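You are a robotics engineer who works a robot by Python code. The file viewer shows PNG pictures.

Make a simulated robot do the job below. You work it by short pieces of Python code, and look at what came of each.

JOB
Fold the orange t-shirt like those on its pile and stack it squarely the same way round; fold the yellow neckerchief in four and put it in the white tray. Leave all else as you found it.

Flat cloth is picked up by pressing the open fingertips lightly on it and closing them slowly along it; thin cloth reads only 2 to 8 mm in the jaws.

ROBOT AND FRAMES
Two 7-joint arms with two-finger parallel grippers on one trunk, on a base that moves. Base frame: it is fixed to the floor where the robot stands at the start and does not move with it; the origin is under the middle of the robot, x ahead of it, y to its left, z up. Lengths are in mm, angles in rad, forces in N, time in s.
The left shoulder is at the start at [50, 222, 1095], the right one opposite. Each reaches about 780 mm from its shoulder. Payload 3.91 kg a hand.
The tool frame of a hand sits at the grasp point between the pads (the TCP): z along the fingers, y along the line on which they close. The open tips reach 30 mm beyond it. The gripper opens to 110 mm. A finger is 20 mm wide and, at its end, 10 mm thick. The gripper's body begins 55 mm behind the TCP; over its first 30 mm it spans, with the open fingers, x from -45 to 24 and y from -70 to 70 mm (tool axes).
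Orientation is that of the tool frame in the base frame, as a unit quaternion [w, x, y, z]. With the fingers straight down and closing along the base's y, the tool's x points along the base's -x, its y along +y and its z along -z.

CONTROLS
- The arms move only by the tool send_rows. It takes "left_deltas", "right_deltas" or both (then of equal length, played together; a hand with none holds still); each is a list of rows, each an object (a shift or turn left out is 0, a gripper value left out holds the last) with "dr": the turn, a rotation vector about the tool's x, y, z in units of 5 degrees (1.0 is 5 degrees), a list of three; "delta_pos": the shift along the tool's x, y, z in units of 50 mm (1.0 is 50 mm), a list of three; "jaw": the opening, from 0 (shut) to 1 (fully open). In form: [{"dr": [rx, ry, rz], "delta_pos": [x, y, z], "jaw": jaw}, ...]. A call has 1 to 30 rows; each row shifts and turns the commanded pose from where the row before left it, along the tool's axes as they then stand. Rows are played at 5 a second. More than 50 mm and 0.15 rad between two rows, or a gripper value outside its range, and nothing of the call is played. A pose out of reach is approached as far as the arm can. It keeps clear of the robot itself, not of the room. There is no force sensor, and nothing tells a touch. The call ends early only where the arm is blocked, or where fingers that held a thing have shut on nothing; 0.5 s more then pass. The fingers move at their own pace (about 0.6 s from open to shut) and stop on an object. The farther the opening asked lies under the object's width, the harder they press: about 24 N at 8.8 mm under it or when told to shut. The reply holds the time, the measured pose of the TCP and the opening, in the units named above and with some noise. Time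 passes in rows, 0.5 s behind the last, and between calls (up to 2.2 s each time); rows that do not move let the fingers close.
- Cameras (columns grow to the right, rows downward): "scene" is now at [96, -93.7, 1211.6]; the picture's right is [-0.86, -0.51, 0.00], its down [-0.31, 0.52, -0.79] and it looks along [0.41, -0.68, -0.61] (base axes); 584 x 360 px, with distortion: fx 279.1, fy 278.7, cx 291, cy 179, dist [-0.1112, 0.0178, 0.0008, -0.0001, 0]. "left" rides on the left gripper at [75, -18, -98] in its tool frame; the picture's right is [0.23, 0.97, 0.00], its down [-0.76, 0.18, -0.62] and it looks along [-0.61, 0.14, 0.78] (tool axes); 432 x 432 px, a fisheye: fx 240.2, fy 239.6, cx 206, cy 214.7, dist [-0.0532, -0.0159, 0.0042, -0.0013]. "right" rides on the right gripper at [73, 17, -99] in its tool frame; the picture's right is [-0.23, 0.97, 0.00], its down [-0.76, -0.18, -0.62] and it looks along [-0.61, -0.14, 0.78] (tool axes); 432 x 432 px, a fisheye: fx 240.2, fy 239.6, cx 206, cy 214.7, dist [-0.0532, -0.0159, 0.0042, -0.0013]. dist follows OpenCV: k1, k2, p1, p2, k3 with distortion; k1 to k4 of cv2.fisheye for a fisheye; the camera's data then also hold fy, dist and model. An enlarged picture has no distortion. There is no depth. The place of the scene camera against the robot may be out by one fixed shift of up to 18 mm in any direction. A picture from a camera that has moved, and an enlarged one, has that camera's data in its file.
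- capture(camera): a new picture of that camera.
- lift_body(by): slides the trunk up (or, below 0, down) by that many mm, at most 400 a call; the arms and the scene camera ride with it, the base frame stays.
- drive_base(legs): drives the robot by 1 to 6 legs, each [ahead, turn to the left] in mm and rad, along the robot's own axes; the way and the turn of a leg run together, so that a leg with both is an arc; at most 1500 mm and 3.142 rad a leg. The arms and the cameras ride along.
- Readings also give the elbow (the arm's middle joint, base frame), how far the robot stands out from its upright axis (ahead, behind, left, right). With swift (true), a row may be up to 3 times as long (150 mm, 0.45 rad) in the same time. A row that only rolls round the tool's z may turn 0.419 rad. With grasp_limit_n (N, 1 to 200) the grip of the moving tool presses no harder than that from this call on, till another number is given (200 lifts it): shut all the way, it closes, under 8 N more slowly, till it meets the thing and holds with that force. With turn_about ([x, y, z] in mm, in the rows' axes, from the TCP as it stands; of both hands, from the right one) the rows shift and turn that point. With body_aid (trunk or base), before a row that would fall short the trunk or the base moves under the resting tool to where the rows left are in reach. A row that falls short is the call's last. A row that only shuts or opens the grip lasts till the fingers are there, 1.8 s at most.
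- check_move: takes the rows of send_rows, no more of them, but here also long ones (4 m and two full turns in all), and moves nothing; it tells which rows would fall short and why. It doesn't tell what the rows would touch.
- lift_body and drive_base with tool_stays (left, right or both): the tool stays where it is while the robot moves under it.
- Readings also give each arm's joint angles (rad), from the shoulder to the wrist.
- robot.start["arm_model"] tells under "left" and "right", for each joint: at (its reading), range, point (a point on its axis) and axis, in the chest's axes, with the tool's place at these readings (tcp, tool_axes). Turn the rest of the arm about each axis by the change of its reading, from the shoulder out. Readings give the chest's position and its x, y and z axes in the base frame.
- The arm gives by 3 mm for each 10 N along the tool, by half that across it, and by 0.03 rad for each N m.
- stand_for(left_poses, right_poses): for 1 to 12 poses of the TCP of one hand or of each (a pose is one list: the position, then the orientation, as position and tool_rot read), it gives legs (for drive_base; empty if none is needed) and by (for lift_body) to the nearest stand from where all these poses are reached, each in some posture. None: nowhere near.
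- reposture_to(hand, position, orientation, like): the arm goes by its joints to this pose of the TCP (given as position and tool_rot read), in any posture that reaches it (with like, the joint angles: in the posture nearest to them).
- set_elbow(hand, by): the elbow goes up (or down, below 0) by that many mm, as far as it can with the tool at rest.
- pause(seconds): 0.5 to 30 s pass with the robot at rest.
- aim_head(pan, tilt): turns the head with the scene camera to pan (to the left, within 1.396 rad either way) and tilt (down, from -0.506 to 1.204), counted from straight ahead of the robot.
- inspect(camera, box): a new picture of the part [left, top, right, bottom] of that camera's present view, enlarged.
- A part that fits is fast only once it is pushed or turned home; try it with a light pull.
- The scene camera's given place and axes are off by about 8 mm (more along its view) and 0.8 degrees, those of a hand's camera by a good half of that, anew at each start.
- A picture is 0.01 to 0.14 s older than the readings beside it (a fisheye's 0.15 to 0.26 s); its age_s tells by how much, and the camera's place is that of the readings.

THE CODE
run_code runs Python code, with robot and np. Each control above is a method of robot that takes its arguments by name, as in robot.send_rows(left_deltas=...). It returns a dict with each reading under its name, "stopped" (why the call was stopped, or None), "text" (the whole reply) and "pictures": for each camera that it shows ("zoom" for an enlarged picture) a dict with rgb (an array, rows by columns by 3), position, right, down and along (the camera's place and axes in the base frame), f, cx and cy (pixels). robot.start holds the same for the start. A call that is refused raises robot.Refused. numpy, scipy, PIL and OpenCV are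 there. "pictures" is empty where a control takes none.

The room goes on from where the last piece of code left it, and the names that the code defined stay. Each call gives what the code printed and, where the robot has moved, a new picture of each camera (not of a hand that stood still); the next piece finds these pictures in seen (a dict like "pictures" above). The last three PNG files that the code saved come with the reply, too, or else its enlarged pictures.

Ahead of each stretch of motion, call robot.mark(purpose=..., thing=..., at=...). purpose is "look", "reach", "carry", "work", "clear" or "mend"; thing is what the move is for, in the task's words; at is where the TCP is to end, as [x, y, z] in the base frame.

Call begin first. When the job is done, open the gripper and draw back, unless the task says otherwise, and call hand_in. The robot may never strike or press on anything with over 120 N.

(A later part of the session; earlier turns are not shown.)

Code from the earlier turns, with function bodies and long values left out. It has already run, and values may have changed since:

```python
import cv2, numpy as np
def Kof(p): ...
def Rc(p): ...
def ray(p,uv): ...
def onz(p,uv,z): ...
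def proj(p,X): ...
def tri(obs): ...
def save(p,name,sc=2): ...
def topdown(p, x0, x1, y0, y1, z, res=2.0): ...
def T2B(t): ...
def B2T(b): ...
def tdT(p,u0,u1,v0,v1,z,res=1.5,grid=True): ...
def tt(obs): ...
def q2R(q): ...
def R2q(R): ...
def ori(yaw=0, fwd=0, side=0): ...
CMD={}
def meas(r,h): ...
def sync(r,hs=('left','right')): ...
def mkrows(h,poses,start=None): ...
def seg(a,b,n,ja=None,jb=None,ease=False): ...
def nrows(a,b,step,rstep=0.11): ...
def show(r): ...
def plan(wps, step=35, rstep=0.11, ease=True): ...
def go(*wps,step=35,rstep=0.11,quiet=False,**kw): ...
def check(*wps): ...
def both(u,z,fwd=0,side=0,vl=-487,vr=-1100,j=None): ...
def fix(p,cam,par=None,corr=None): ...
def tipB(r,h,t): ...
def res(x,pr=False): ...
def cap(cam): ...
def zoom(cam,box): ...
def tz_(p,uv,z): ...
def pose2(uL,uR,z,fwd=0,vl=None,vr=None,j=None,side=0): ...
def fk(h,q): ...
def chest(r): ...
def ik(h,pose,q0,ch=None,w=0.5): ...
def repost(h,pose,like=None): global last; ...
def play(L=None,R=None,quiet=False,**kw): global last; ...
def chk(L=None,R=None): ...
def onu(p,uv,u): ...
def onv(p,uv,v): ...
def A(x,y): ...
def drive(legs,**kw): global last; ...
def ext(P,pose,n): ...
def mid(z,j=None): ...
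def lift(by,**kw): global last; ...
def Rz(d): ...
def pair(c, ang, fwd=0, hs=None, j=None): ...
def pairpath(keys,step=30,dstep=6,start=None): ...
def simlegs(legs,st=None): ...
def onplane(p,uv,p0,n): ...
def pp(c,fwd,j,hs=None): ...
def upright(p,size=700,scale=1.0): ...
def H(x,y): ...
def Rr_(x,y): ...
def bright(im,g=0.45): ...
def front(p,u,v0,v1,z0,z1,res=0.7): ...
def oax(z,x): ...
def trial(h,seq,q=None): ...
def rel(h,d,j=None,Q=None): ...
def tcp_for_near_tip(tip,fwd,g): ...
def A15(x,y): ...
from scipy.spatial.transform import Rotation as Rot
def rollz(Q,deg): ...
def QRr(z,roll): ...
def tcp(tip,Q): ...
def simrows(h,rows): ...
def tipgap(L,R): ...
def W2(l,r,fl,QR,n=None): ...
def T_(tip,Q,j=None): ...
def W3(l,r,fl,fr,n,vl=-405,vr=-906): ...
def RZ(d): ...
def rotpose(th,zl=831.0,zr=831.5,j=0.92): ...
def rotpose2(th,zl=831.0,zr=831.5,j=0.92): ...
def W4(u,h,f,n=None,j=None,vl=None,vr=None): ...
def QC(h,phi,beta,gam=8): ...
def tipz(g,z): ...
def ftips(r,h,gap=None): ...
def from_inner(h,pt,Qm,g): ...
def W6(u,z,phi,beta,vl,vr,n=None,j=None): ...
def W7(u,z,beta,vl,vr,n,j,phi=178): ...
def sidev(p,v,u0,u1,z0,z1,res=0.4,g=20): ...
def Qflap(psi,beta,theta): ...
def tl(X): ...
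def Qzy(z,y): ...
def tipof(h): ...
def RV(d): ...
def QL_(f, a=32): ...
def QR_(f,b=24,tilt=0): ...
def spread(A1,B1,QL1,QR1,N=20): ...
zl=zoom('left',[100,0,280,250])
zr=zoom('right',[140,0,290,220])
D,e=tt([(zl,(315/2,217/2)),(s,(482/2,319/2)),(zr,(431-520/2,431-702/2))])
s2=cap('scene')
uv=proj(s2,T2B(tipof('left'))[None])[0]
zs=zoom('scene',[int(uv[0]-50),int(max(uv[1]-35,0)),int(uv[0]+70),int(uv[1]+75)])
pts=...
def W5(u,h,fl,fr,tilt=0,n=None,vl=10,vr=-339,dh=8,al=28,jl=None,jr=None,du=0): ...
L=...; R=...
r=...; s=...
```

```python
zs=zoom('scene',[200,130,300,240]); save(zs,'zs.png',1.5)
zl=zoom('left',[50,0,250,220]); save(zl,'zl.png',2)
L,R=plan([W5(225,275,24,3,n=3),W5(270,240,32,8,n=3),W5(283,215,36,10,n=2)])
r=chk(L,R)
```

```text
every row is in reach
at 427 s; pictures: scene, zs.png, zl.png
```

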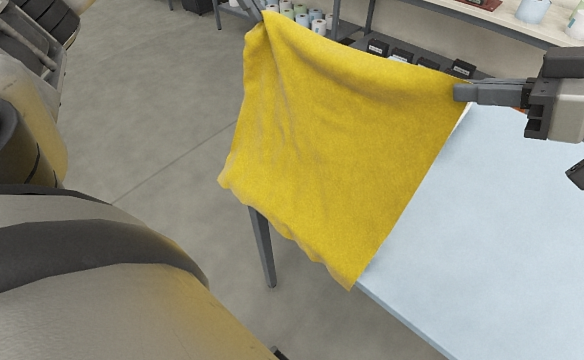

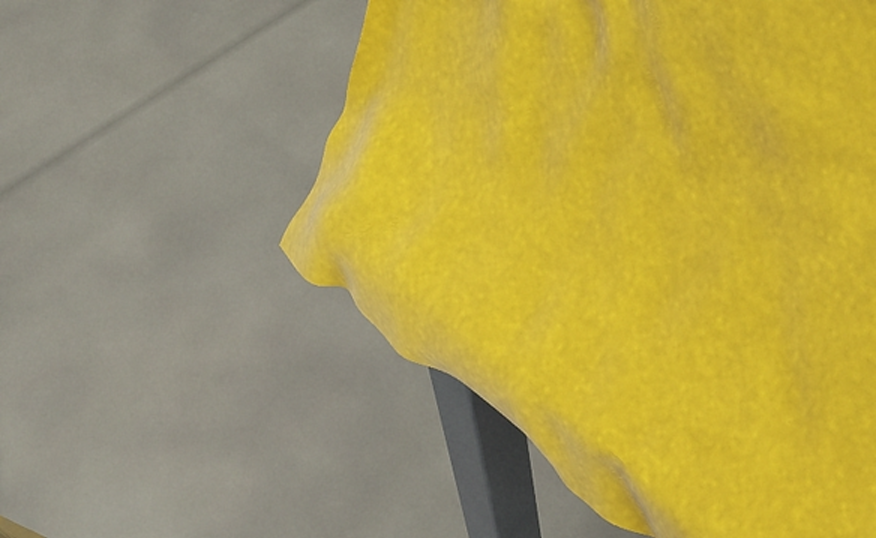

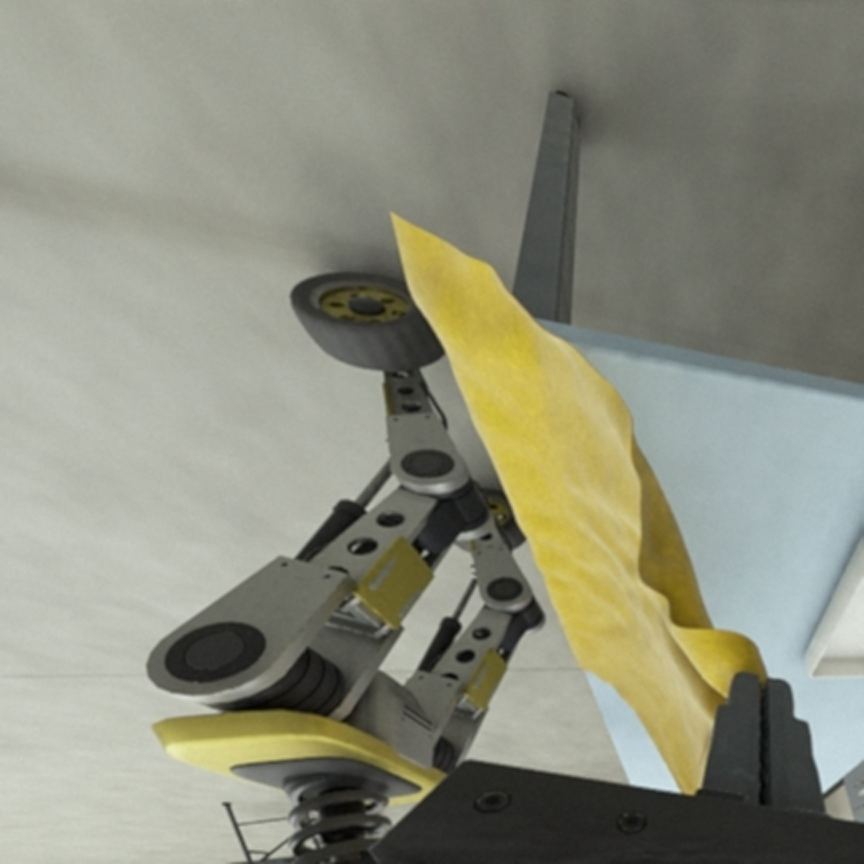

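```python
robot.mark(purpose='work',thing='yellow neckerchief',at=[float(a) for a in T2B(R[-1][0])])
r=play(L,R)
s=cap('scene'); save(s,'s.png',2)
zs=zoom('scene',[210,40,470,300])
save(tdT(zs,-50,330,-450,100,801,0.6),'a.png',1)
zl=zoom('left',[20,0,260,240]); save(zl,'zl.png',2)
```

```text
NOTE ["left joints allow a turn about the tool's z of: [0.873, -5.061]", "right joints allow a turn about the tool's z of: [4.538, -1.745]"]
left at [ 267.33   24.07 1035.5 ] err [-0.1  -0.01 -0.93] rot err 0.002 gap 1.8 q [1.199, 1.07, -1.004, 0.939, 1.944, -1.229, -2.051] elbow [-106.22   29.37 1152.  ]
right at [ 280.4  -366.16 1035.3 ] err [-0.48  0.25  0.28] rot err 0.003 gap 1.8 q [1.272, 0.286, -1.325, 1.063, 2.234, -0.806, -1.339] elbow [  48.56 -728.83 1119.  ]
t 429.0 base [-288.09 -452.63] hd 0.032 chest [-290.73 -452.45 1199.6 ] stopped None
at 430 s; pictures: scene, right, left, s.png, a.png, zl.png
```

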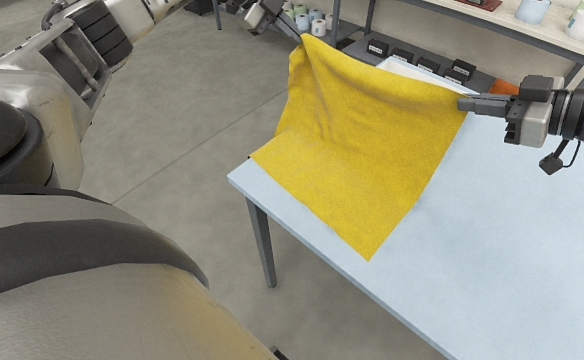

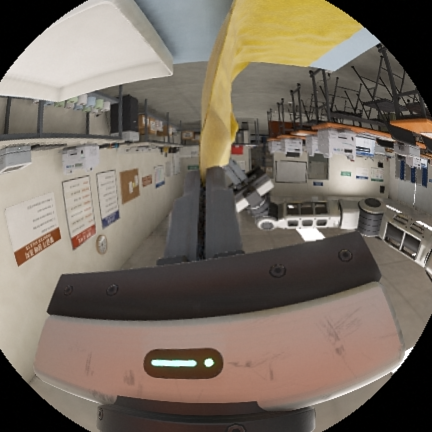

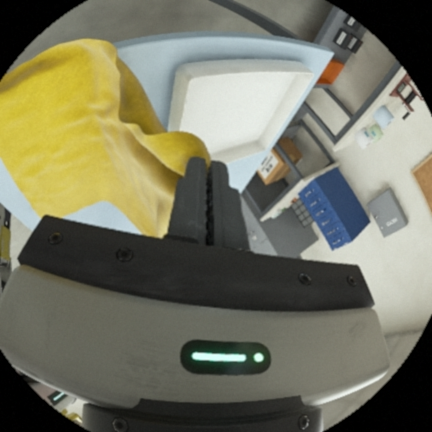

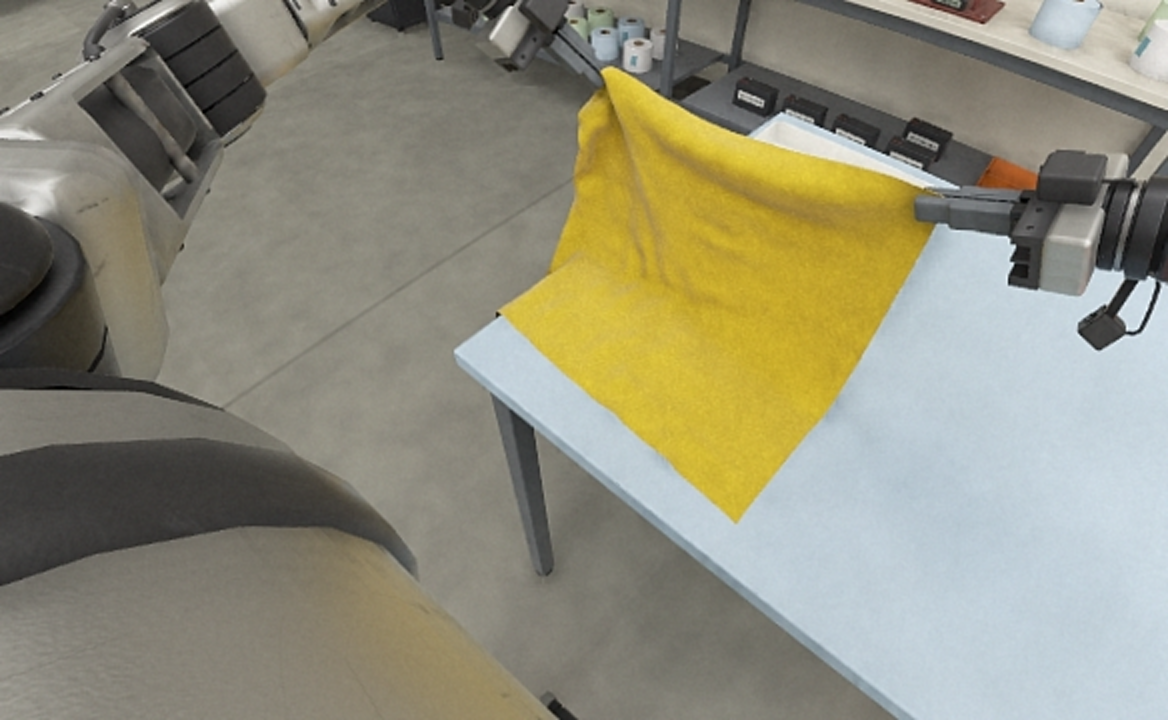

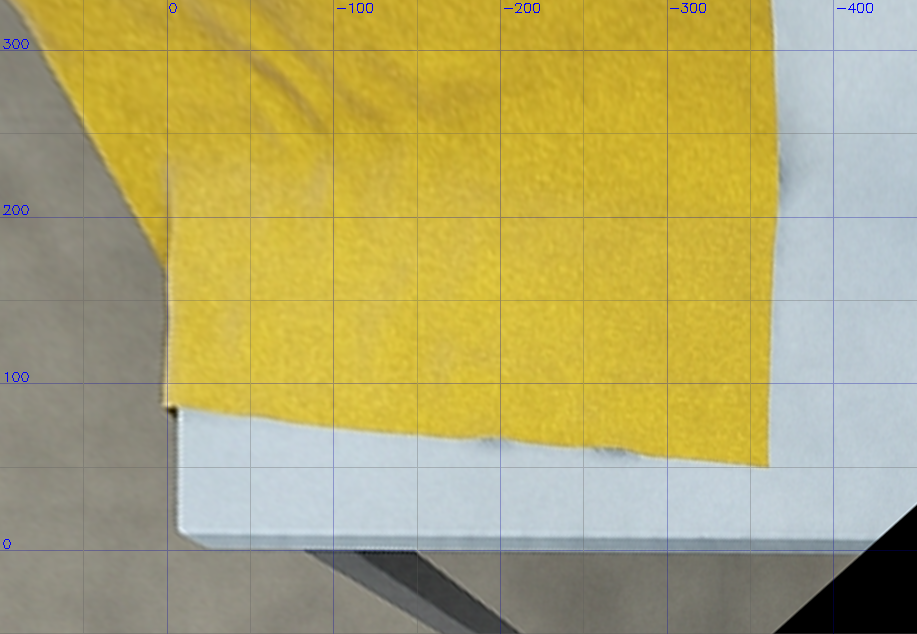

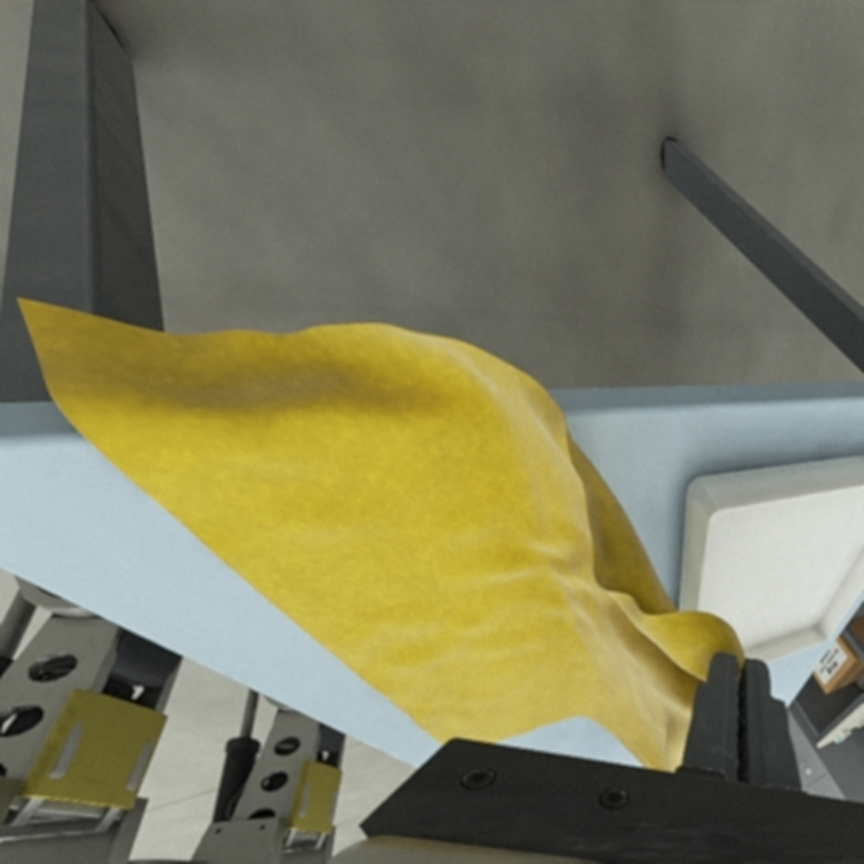

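```python
for v in (0,5,10,15): print(v,onv(zl,(20/2,298/2),v).round(0),onv(zl,(165/2,332/2),v).round(0),onv(zl,(370/2,323/2),v).round(0))
print('table edge top/bottom',tz_(zl,(10/2,436/2),799.5).round(0),tz_(zl,(700/2,405/2),799.5).round(0),tz_(zl,(10/2,405/2),772).round(0),tz_(zl,(700/2,386/2),772).round(0))
print('bottom edge',[tz_(zl,(x/2,y/2),801).round(0) for x,y in ((85,437),(200,535),(330,648),(440,740))])
rr=cap('right'); zr=zoom('right',[200,0,400,130]); save(np.array(zr['rgb'])[::-1,::-1],'zr.png',2)
lf=cap('left'); save(lf,'l.png',2)
print(B2T(zl['position']))
```

```text
0 [[ 68.   0. 693.]] [[115.   0. 720.]] [[201.   0. 705.]]
5 [[ 74.   5. 708.]] [[119.   5. 734.]] [[202.   5. 719.]]
10 [[ 80.  10. 722.]] [[123.  10. 747.]] [[203.  10. 733.]]
15 [[ 86.  15. 736.]] [[127.  15. 760.]] [[203.  15. 747.]]
table edge top/bottom [[ 69.  -0. 800.]] [[376.  -1. 800.]] [[ 65.  -3. 772.]] [[390.  -3. 772.]]
bottom edge [array([[ 88.,  -1., 801.]]), array([[ 84., -45., 801.]]), array([[  76., -136.,  801.]]), array([[  63., -306.,  801.]])]
[ 221.59  132.23 1072.91]
at 430 s; pictures: zr.png, l.png
```

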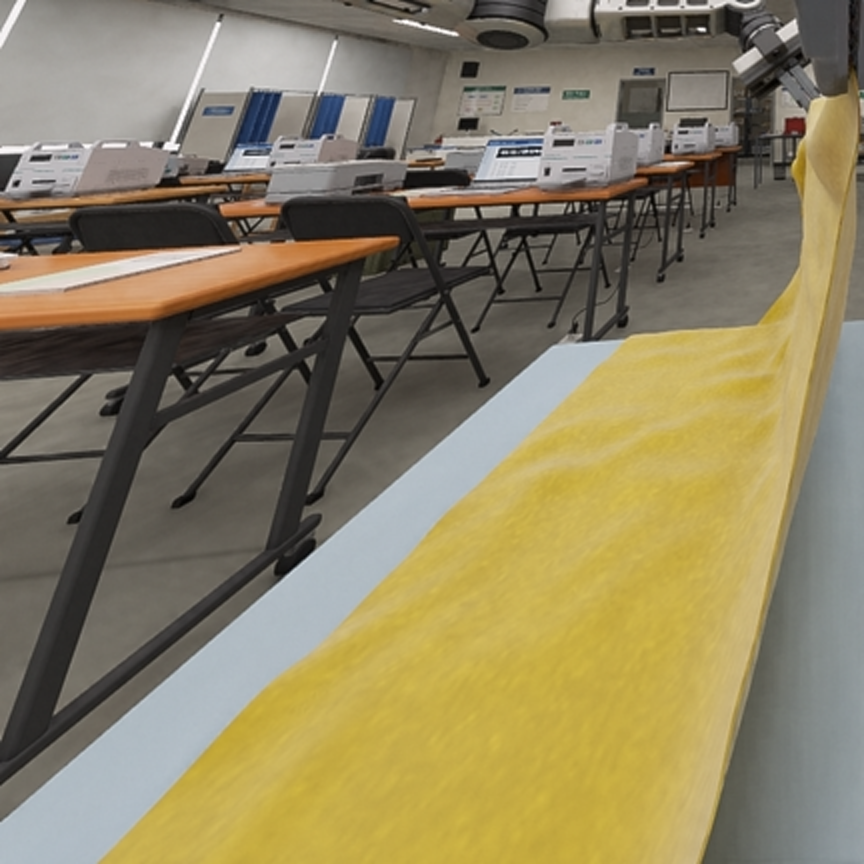

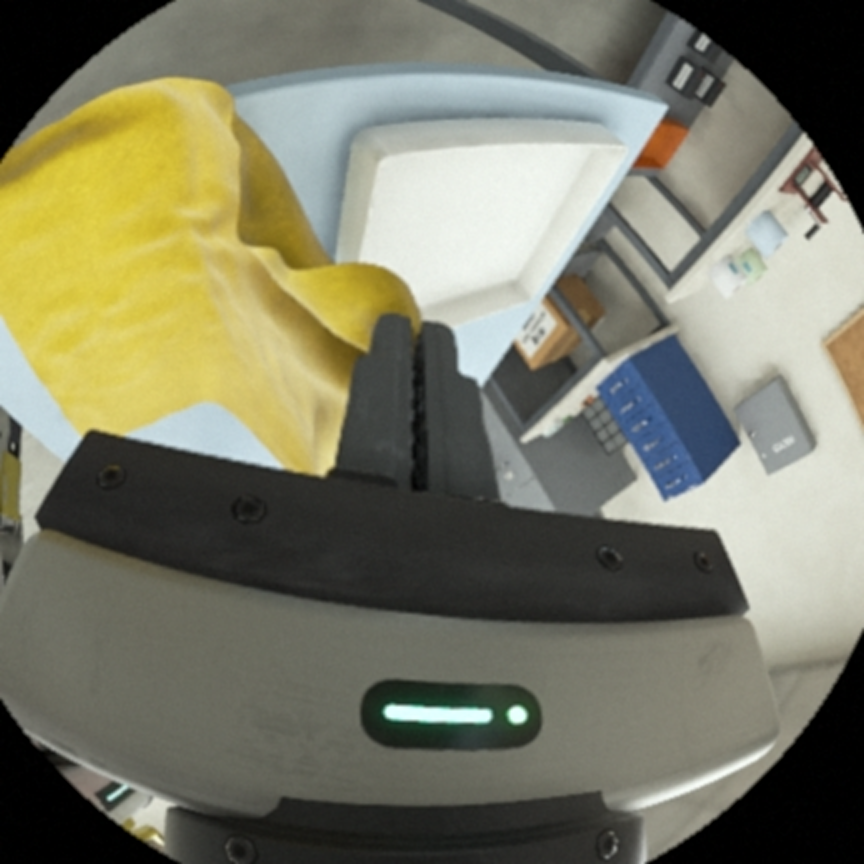

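```python
L,R=plan([W5(225,272,28,5,n=3,vl=6,vr=-343),W5(165,335,20,0,n=3,vl=-8,vr=-357),W5(160,348,18,0,n=2,vl=-19,vr=-368),W5(185,335,18,0,n=2,vl=-21,vr=-370),W5(235,285,24,3,n=3,vl=-21,vr=-370),W5(262,250,28,5,n=2,vl=-21,vr=-370)])
r=chk(L,R)
if 'every row' in r['text']:
    robot.mark(purpose='mend',thing='yellow neckerchief',at=[float(a) for a in T2B(R[-1][0])])
    r=play(L,R)
    s=cap('scene'); save(s,'s.png',2)
    zs=zoom('scene',[210,40,470,300])
    save(tdT(zs,-50,330,-450,100,801,0.6),'a.png',1)
    zl=zoom('left',[20,0,260,240]); save(zl,'zl.png',2)
```

```text
every row is in reach
NOTE ["left joints allow a turn about the tool's z of: [1.222, -4.887]", "right joints allow a turn about the tool's z of: [4.363, -1.92]"]
left at [ 249.99   -6.73 1072.5 ] err [ 0.43  0.18 -0.89] rot err 0.004 gap 1.8 q [1.288, 1.087, -1.005, 1.079, 1.848, -1.381, -1.794] elbow [-107.28   32.18 1166.  ]
right at [ 261.06 -397.3  1071.1 ] err [0.12 0.11 0.94] rot err 0.003 gap 1.8 q [1.354, 0.426, -1.374, 1.236, 2.299, -0.827, -1.189] elbow [  44.08 -767.93 1143.  ]
t 433.4 base [-288.09 -452.63] hd 0.032 chest [-290.82 -452.49 1198.6 ] stopped None
at 435 s; pictures: scene, right, left, s.png, a.png, zl.png
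```

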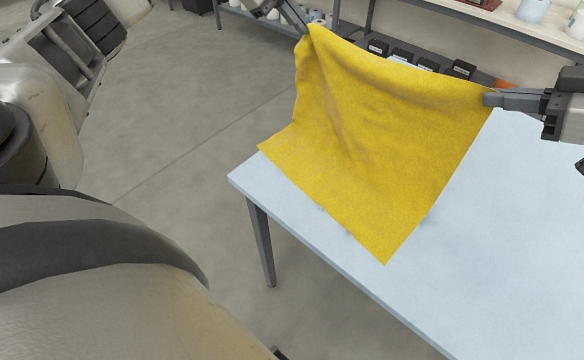

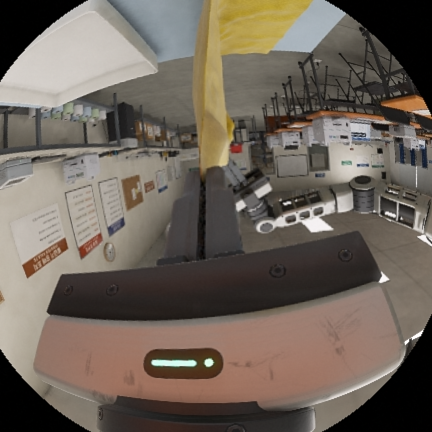

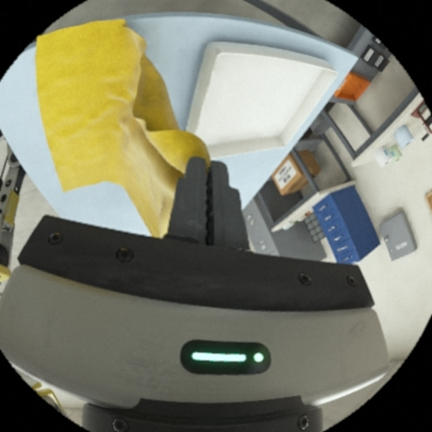

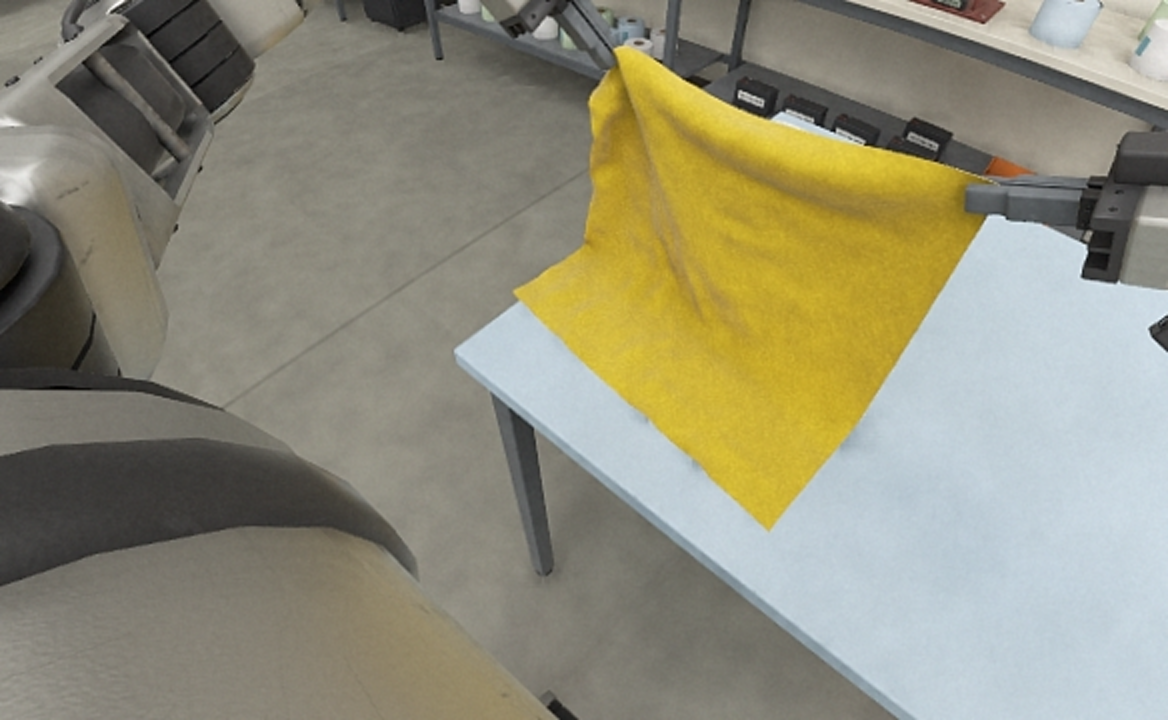

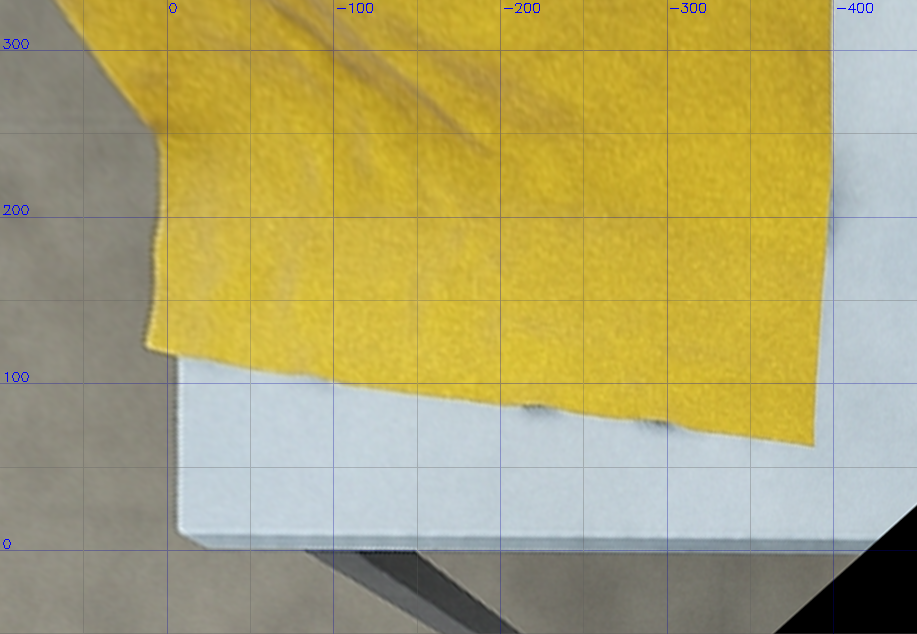

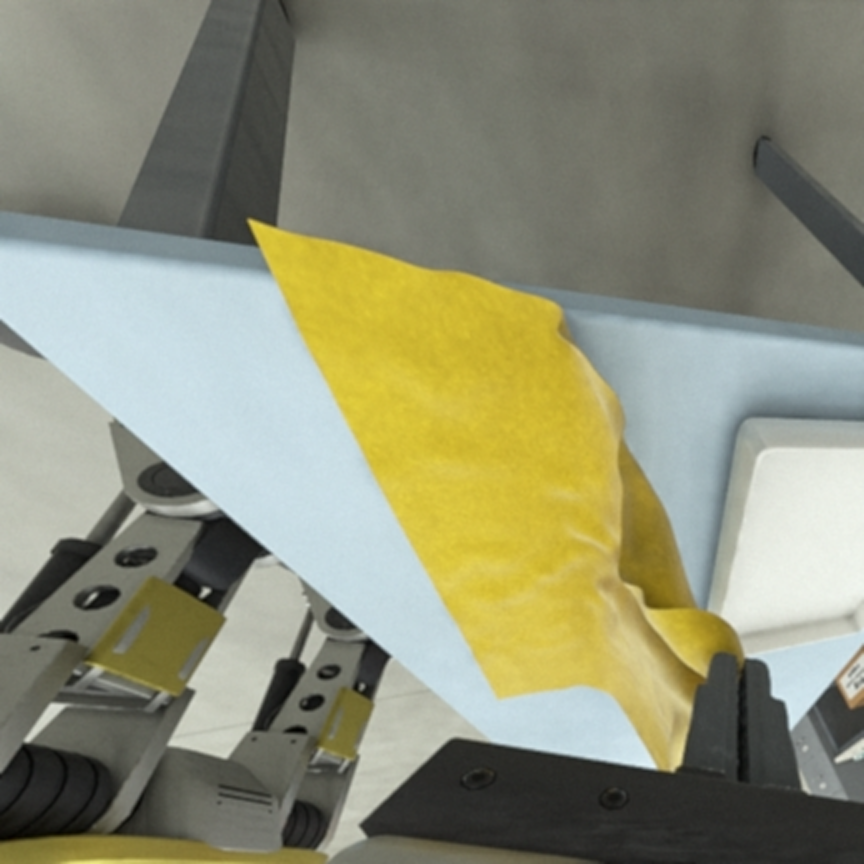

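```python
def W6(pl,pr,fl,fr,tilt=0,n=None,al=30,jl=None,jr=None,b=24):
    d=dict(left=T_([pl[0],pl[1],800+pl[2]],QL_(fl,al),jl),right=T_([pr[0],pr[1],800+pr[2]],QR_(fr,b,tilt),jr))
    if n: d['n']=n
    return d
L,R=plan([W6((272,-19,225),(290,-367,272),32,10,n=3),W6((288,-18,200),(318,-364,250),38,16,n=3)])
print(tipgap(L,R)); r=chk(L,R)
if 'every row' in r['text']:
    robot.mark(purpose='work',thing='yellow neckerchief',at=[float(a) for a in T2B(R[-1][0])])
    r=play(L,R)
    s=cap('scene'); save(s,'s.png',2)
    zs=zoom('scene',[220,40,480,300])
    save(tdT(zs,-20,360,-450,100,801,0.6),'a.png',1)
    zl=zoom('left',[20,0,260,240]); save(zl,'zl.png',2)
```

```text
[349. 350. 352. 351. 351. 351.]
every row is in reach
NOTE ["left joints allow a turn about the tool's z of: [0.873, -5.061]", "right joints allow a turn about the tool's z of: [4.712, -1.571]"]
left at [ 272.22   -2.19 1020.1 ] err [ 0.22  0.81 -0.37] rot err 0.004 gap 1.8 q [1.124, 1.068, -0.979, 1.019, 1.974, -1.143, -2.047] elbow [-110.32   28.9  1141.  ]
right at [ 314.57 -391.53 1062.6 ] err [-0.07 -0.12  0.87] rot err 0.005 gap 1.8 q [1.326, 0.278, -1.285, 0.937, 2.26, -0.885, -1.466] elbow [  53.82 -725.77 1134.  ]
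t 436.8 base [-288.09 -452.63] hd 0.032 chest [-290.79 -452.58 1198.9 ] stopped None
at 437 s; pictures: scene, right, left, s.png, a.png, zl.png
```

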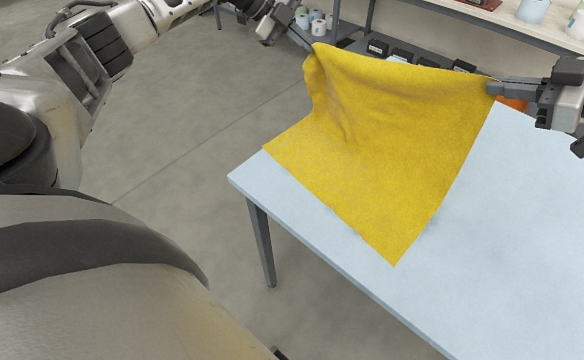

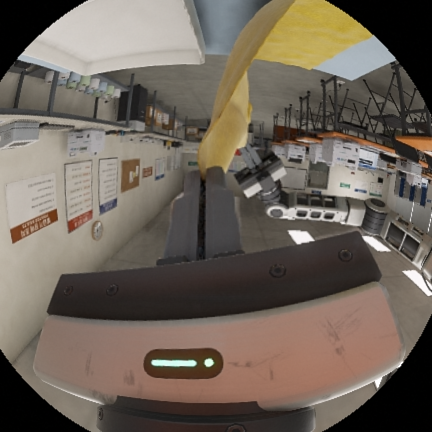

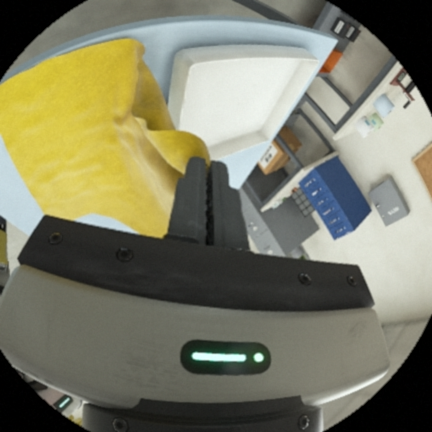

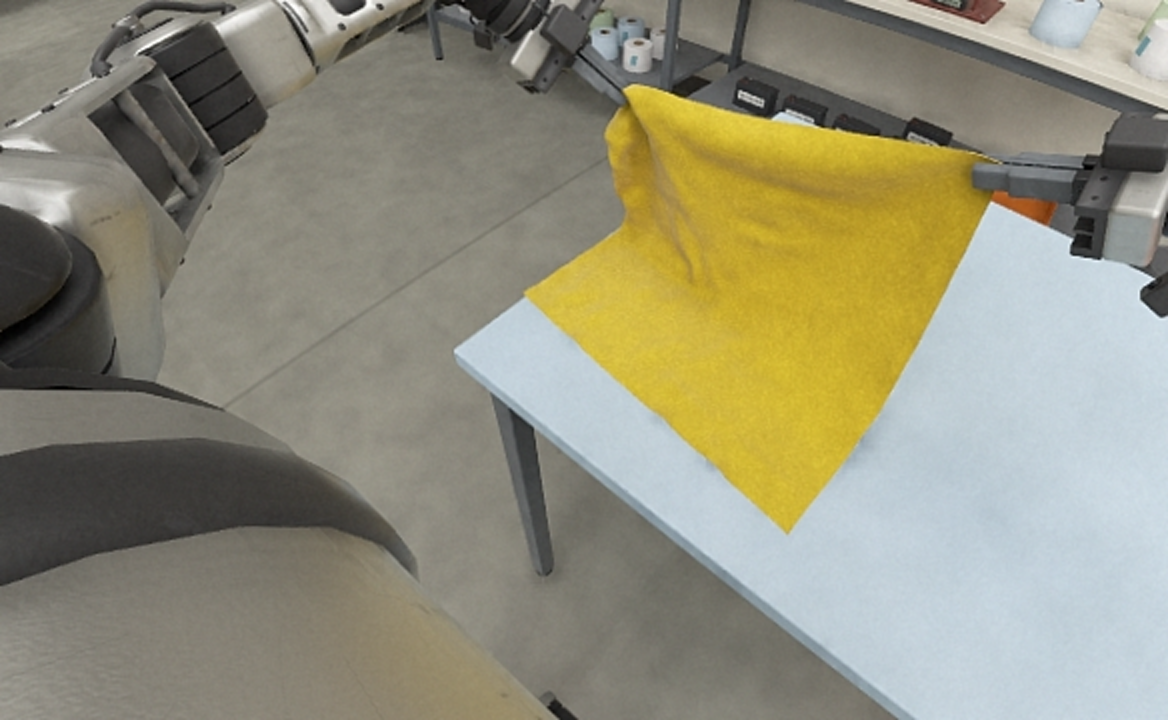

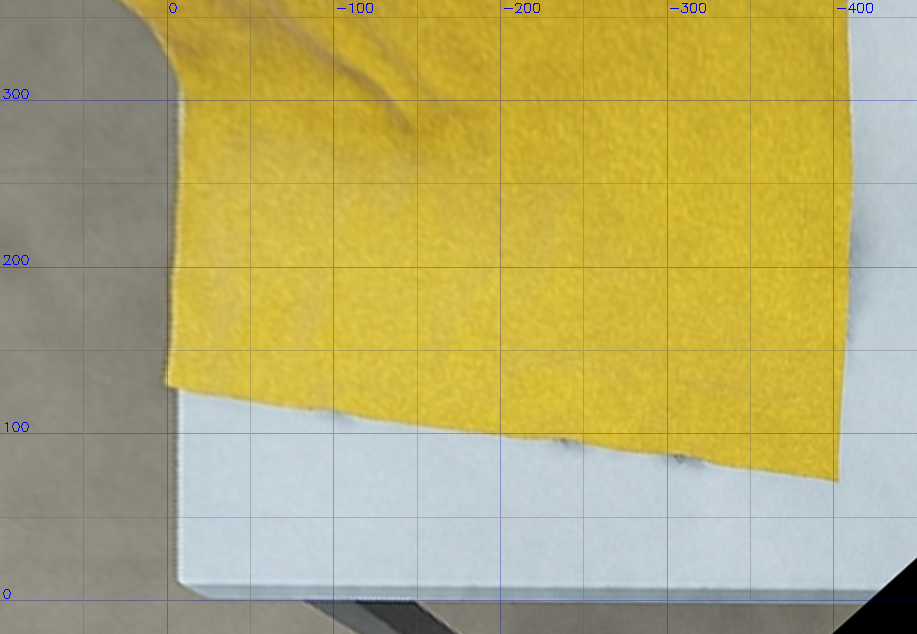

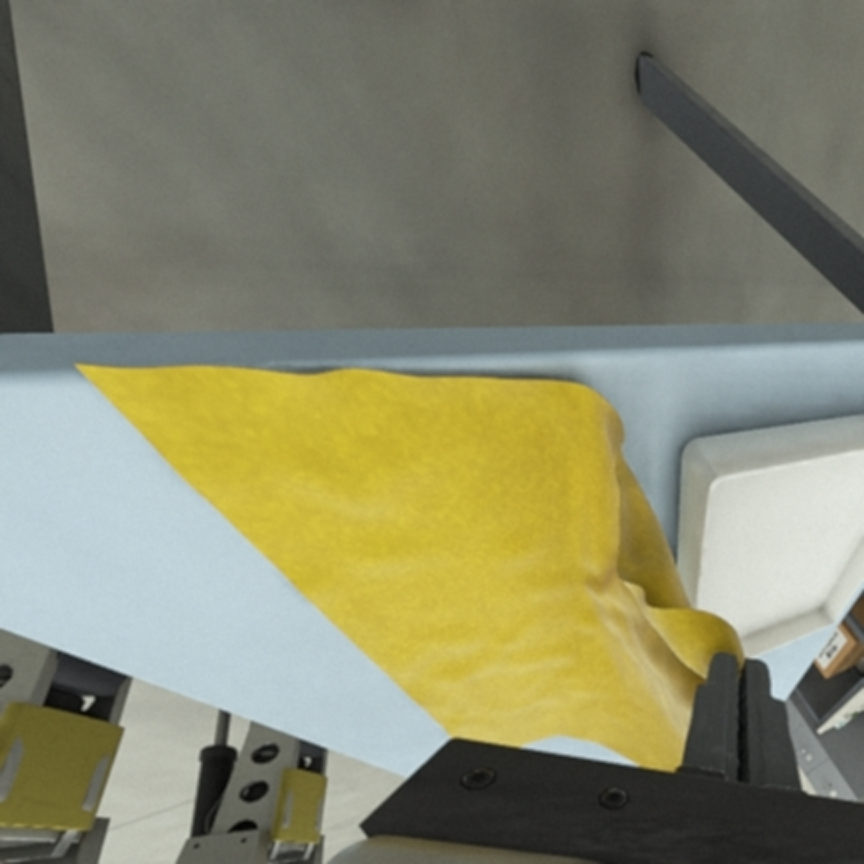

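```python
L,R=plan([W6((308,-21,186),(290,-366,220),41,16,n=2),W6((314,-24,172),(258,-368,194),42,18,-4,n=2),W6((270,-27,140),(212,-371,155),36,30,-14,n=3),W6((215,-29,92),(155,-373,100),28,55,-28,n=4),W6((168,-31,40),(107,-375,42),22,82,-42,n=4)])
print(tipgap(L,R)); r=chk(L,R)
print(max(Rot.from_matrix(a[1].T@b[1]).magnitude() for a,b in zip(R,R[1:])))
for x in R[::2]: print((x[0]+x[1]@np.array([73,17,-99])).round(0),(x[0]+x[1]@np.array([0,55,-55])).round(0),(x[0]+x[1]@np.array([24,55,-55])).round(0))
```

```text
[348. 347. 348. 349. 349. 349. 349. 349. 349. 349. 349. 349. 349. 349. 349.]
every row is in reach
0.10816072778854256
[ 292. -513. 1017.] [ 242. -443. 1053.] [ 248. -452. 1032.]
[ 266. -515.  990.] [ 214. -446. 1026.] [ 220. -456. 1005.]
[ 247. -518.  969.] [ 188. -452.  999.] [ 196. -462.  979.]
[ 232. -519.  950.] [ 164. -459.  972.] [ 175. -468.  953.]
[ 215. -517.  938.] [ 140. -462.  944.] [ 155. -472.  928.]
[ 195. -514.  927.] [ 116. -465.  916.] [ 134. -475.  904.]
[ 170. -509.  920.] [  93. -466.  890.] [ 113. -476.  882.]
[ 140. -503.  912.] [  69. -466.  864.] [  91. -476.  860.]
at 437 s; pictures: scene
```

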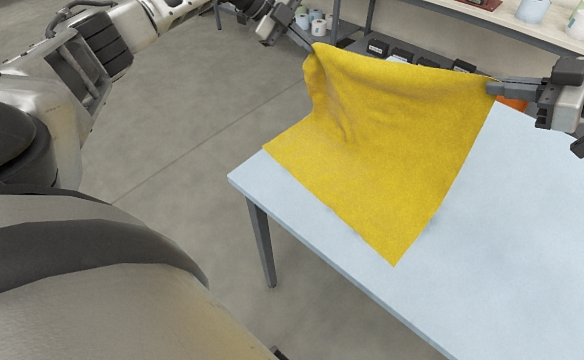

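```python
robot.mark(purpose='work',thing='yellow neckerchief',at=[float(a) for a in T2B(R[-1][0])])
r=play(L[:10],R[:10]); Lr,Rr=L[10:],R[10:]
s=cap('scene'); save(s,'s.png',2)
zl=zoom('left',[0,0,300,300]); save(zl,'zl.png',2)
zr=zoom('right',[80,0,380,260]); save(np.array(zr['rgb'])[::-1,::-1],'zr.png',2)
```

```text
NOTE ["left joints allow a turn about the tool's z of: [0.873, -5.236]", "right joints allow a turn about the tool's z of: [5.236, -1.396]"]
left at [215.41 -13.38 926.8 ] err [-0.37  0.12  0.34] rot err 0.006 gap 1.8 q [0.862, 1.155, -0.976, 1.18, 2.014, -1.035, -2.025] elbow [-147.8   40.4 1120. ]
right at [ 168.82 -397.6   931.3 ] err [ 0.04 -0.3   0.79] rot err 0.007 gap 1.8 q [1.14, 0.522, -1.499, 1.545, 1.918, -0.63, -1.67] elbow [  15.7  -794.68 1089.  ]
t 439.7 base [-288.09 -452.63] hd 0.032 chest [-290.73 -452.45 1199.6 ] stopped None
at 441 s; pictures: scene, right, left, s.png, zl.png, zr.png
```

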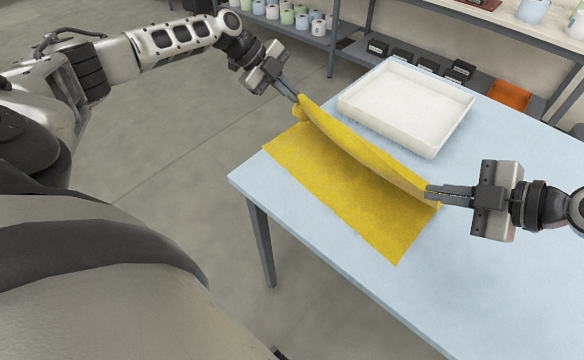

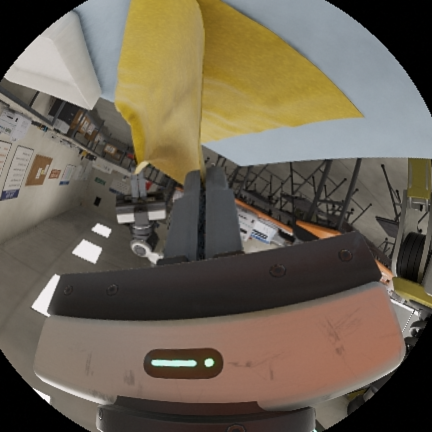

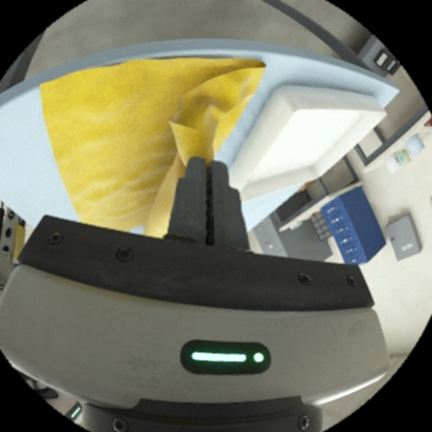

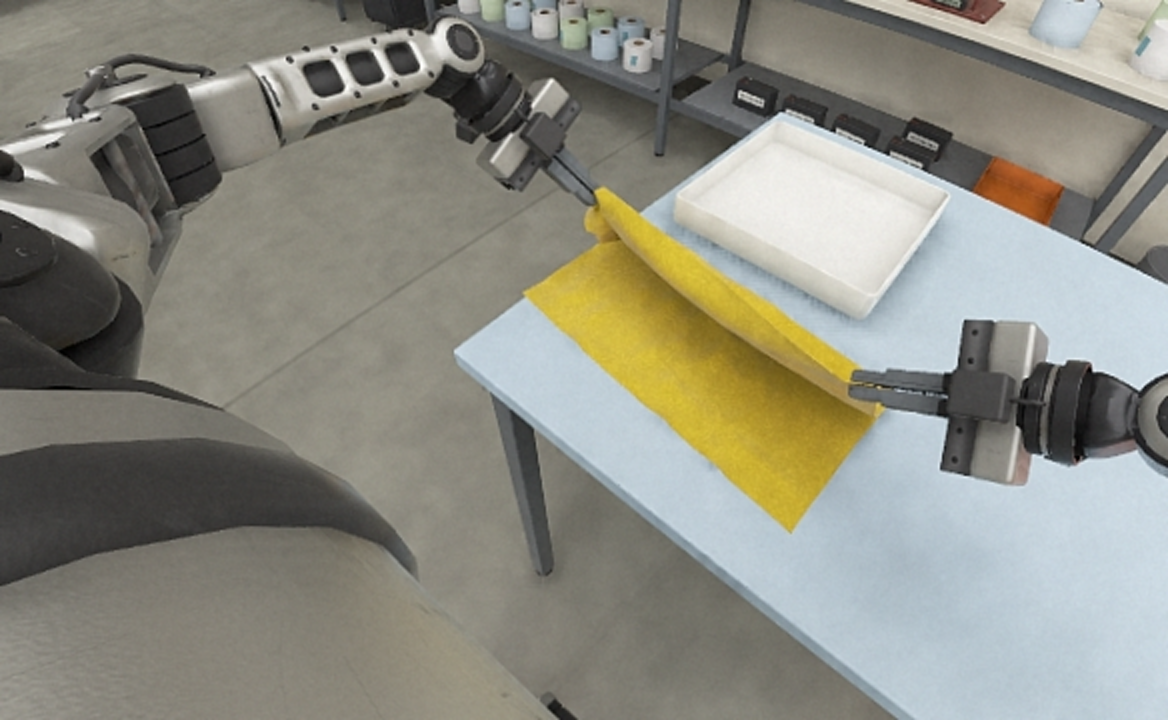

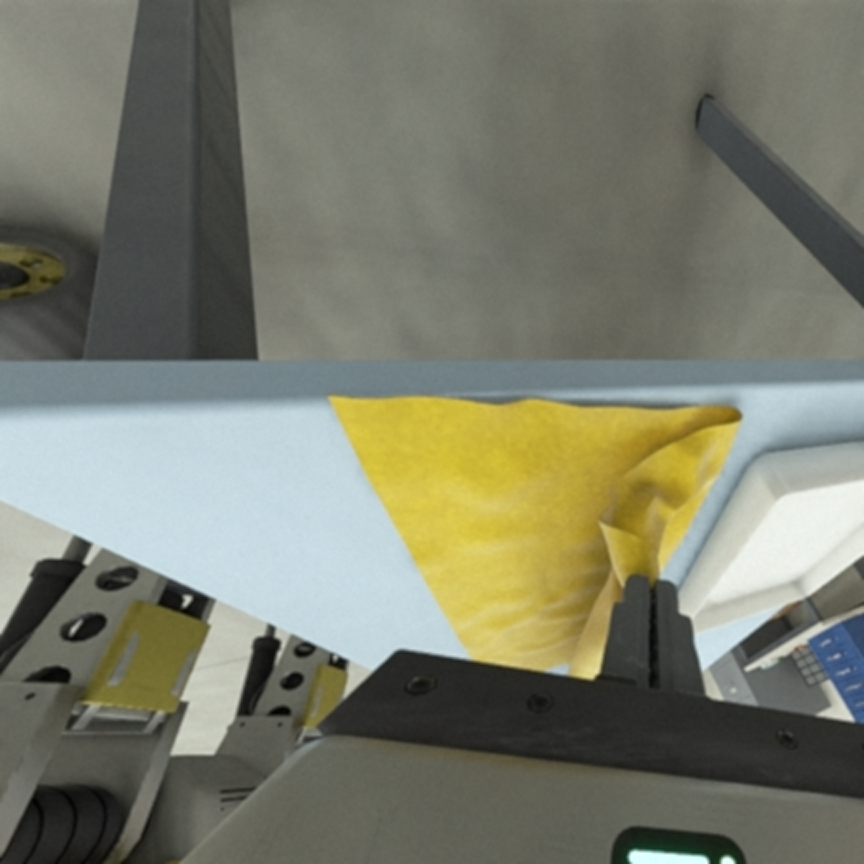

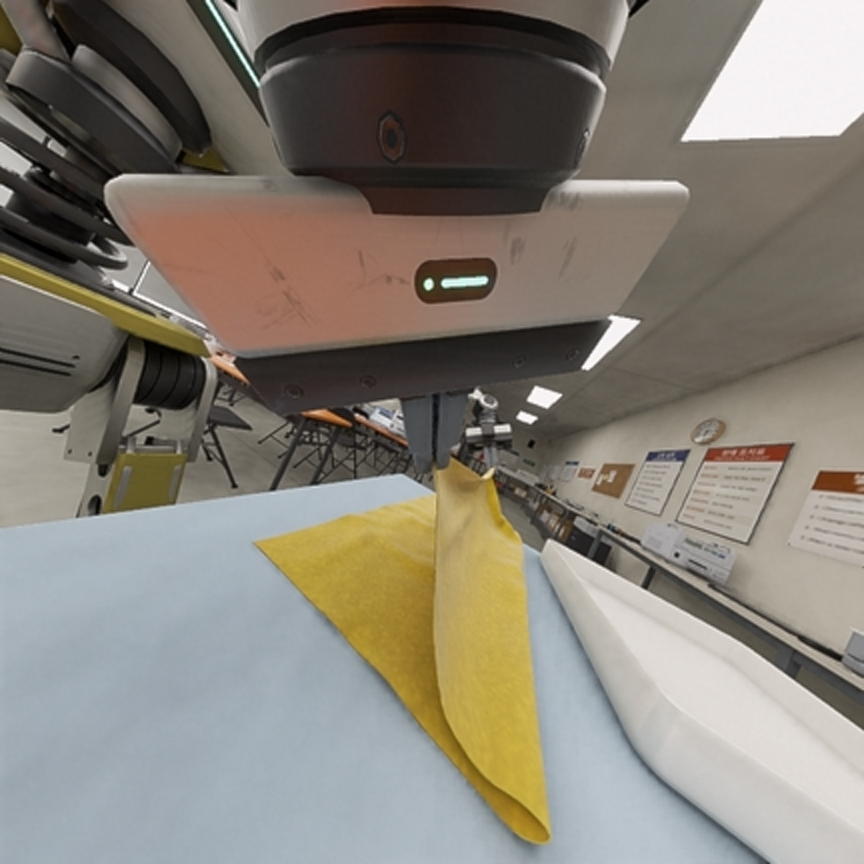

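```python
print('foldL',tz_(zl,(742/2,415/2),804).round(0),'D',tz_(zl,(331/2,397/2),800).round(0))
print('foldR',tz_(zr,(431-550/2,431-838/2),803).round(0),'C',tz_(zr,(431-253/2,431-542/2),800.5).round(0))
zl2=zoom('left',[140,40,290,190]); save(zl2,'zl.png',2)
zs=zoom('scene',[275,80,335,140]); save(zs,'zs.png',1.5)
```

```text
foldL [[335. -15. 804.]] D [[130.   0. 800.]]
foldR [[ 291. -402.  803.]] C [[  78. -397.  800.]]
at 441 s; pictures: zl.png, zs.png
```

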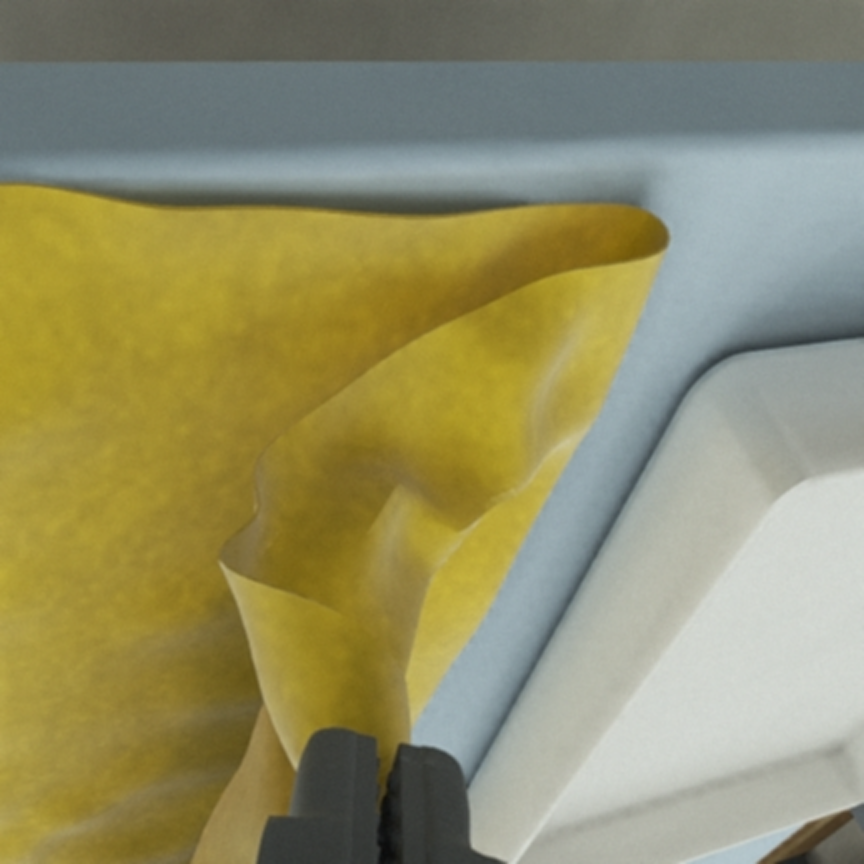

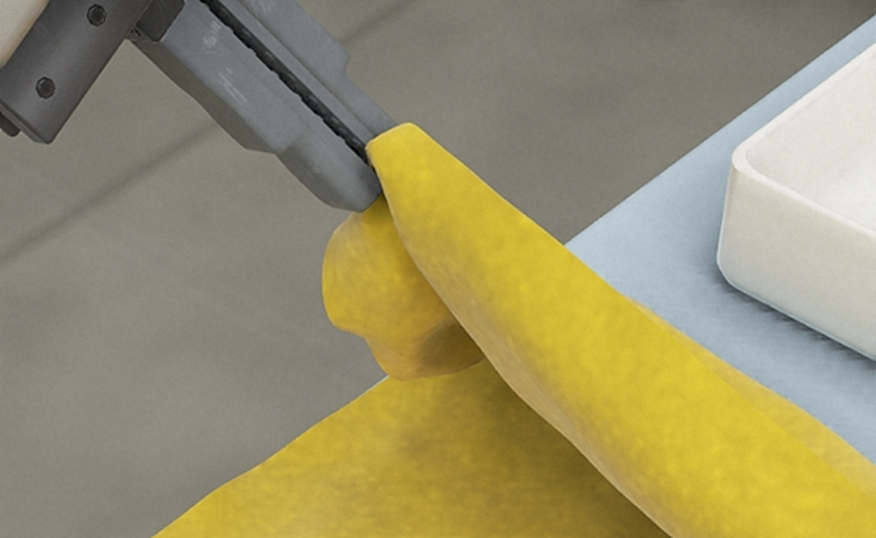

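```python
r=play(Lr,Rr)
zs=zoom('scene',[240,100,480,290]); save(zs,'zs.png',2)
zl=zoom('left',[90,20,330,260]); save(zl,'zl.png',2)
zr=zoom('right',[60,0,340,260]); save(np.array(zr['rgb'])[::-1,::-1],'zr.png',2)
```

```text
NOTE ["left joints allow a turn about the tool's z of: [0.873, -5.061]", "right joints allow a turn about the tool's z of: [4.887, -4.014]"]
left at [158.33 -15.37 863.5 ] err [ 0.07  0.63 -0.59] rot err 0.005 gap 1.8 q [0.744, 1.218, -1.066, 1.25, 2.077, -0.983, -2.039] elbow [-170.87   47.72 1118.  ]
right at [ 101.44 -395.25  863.3 ] err [0.63 0.12 0.16] rot err 0.006 gap 1.8 q [1.129, 0.522, -1.751, 1.836, 0.84, -0.539, -1.052] elbow [  11.96 -796.09 1082.  ]
t 442.2 base [-288.09 -452.63] hd 0.032 chest [-290.64 -452.42 1199.6 ] stopped None
at 442 s; pictures: scene, right, left, zs.png, zl.png, zr.png
```

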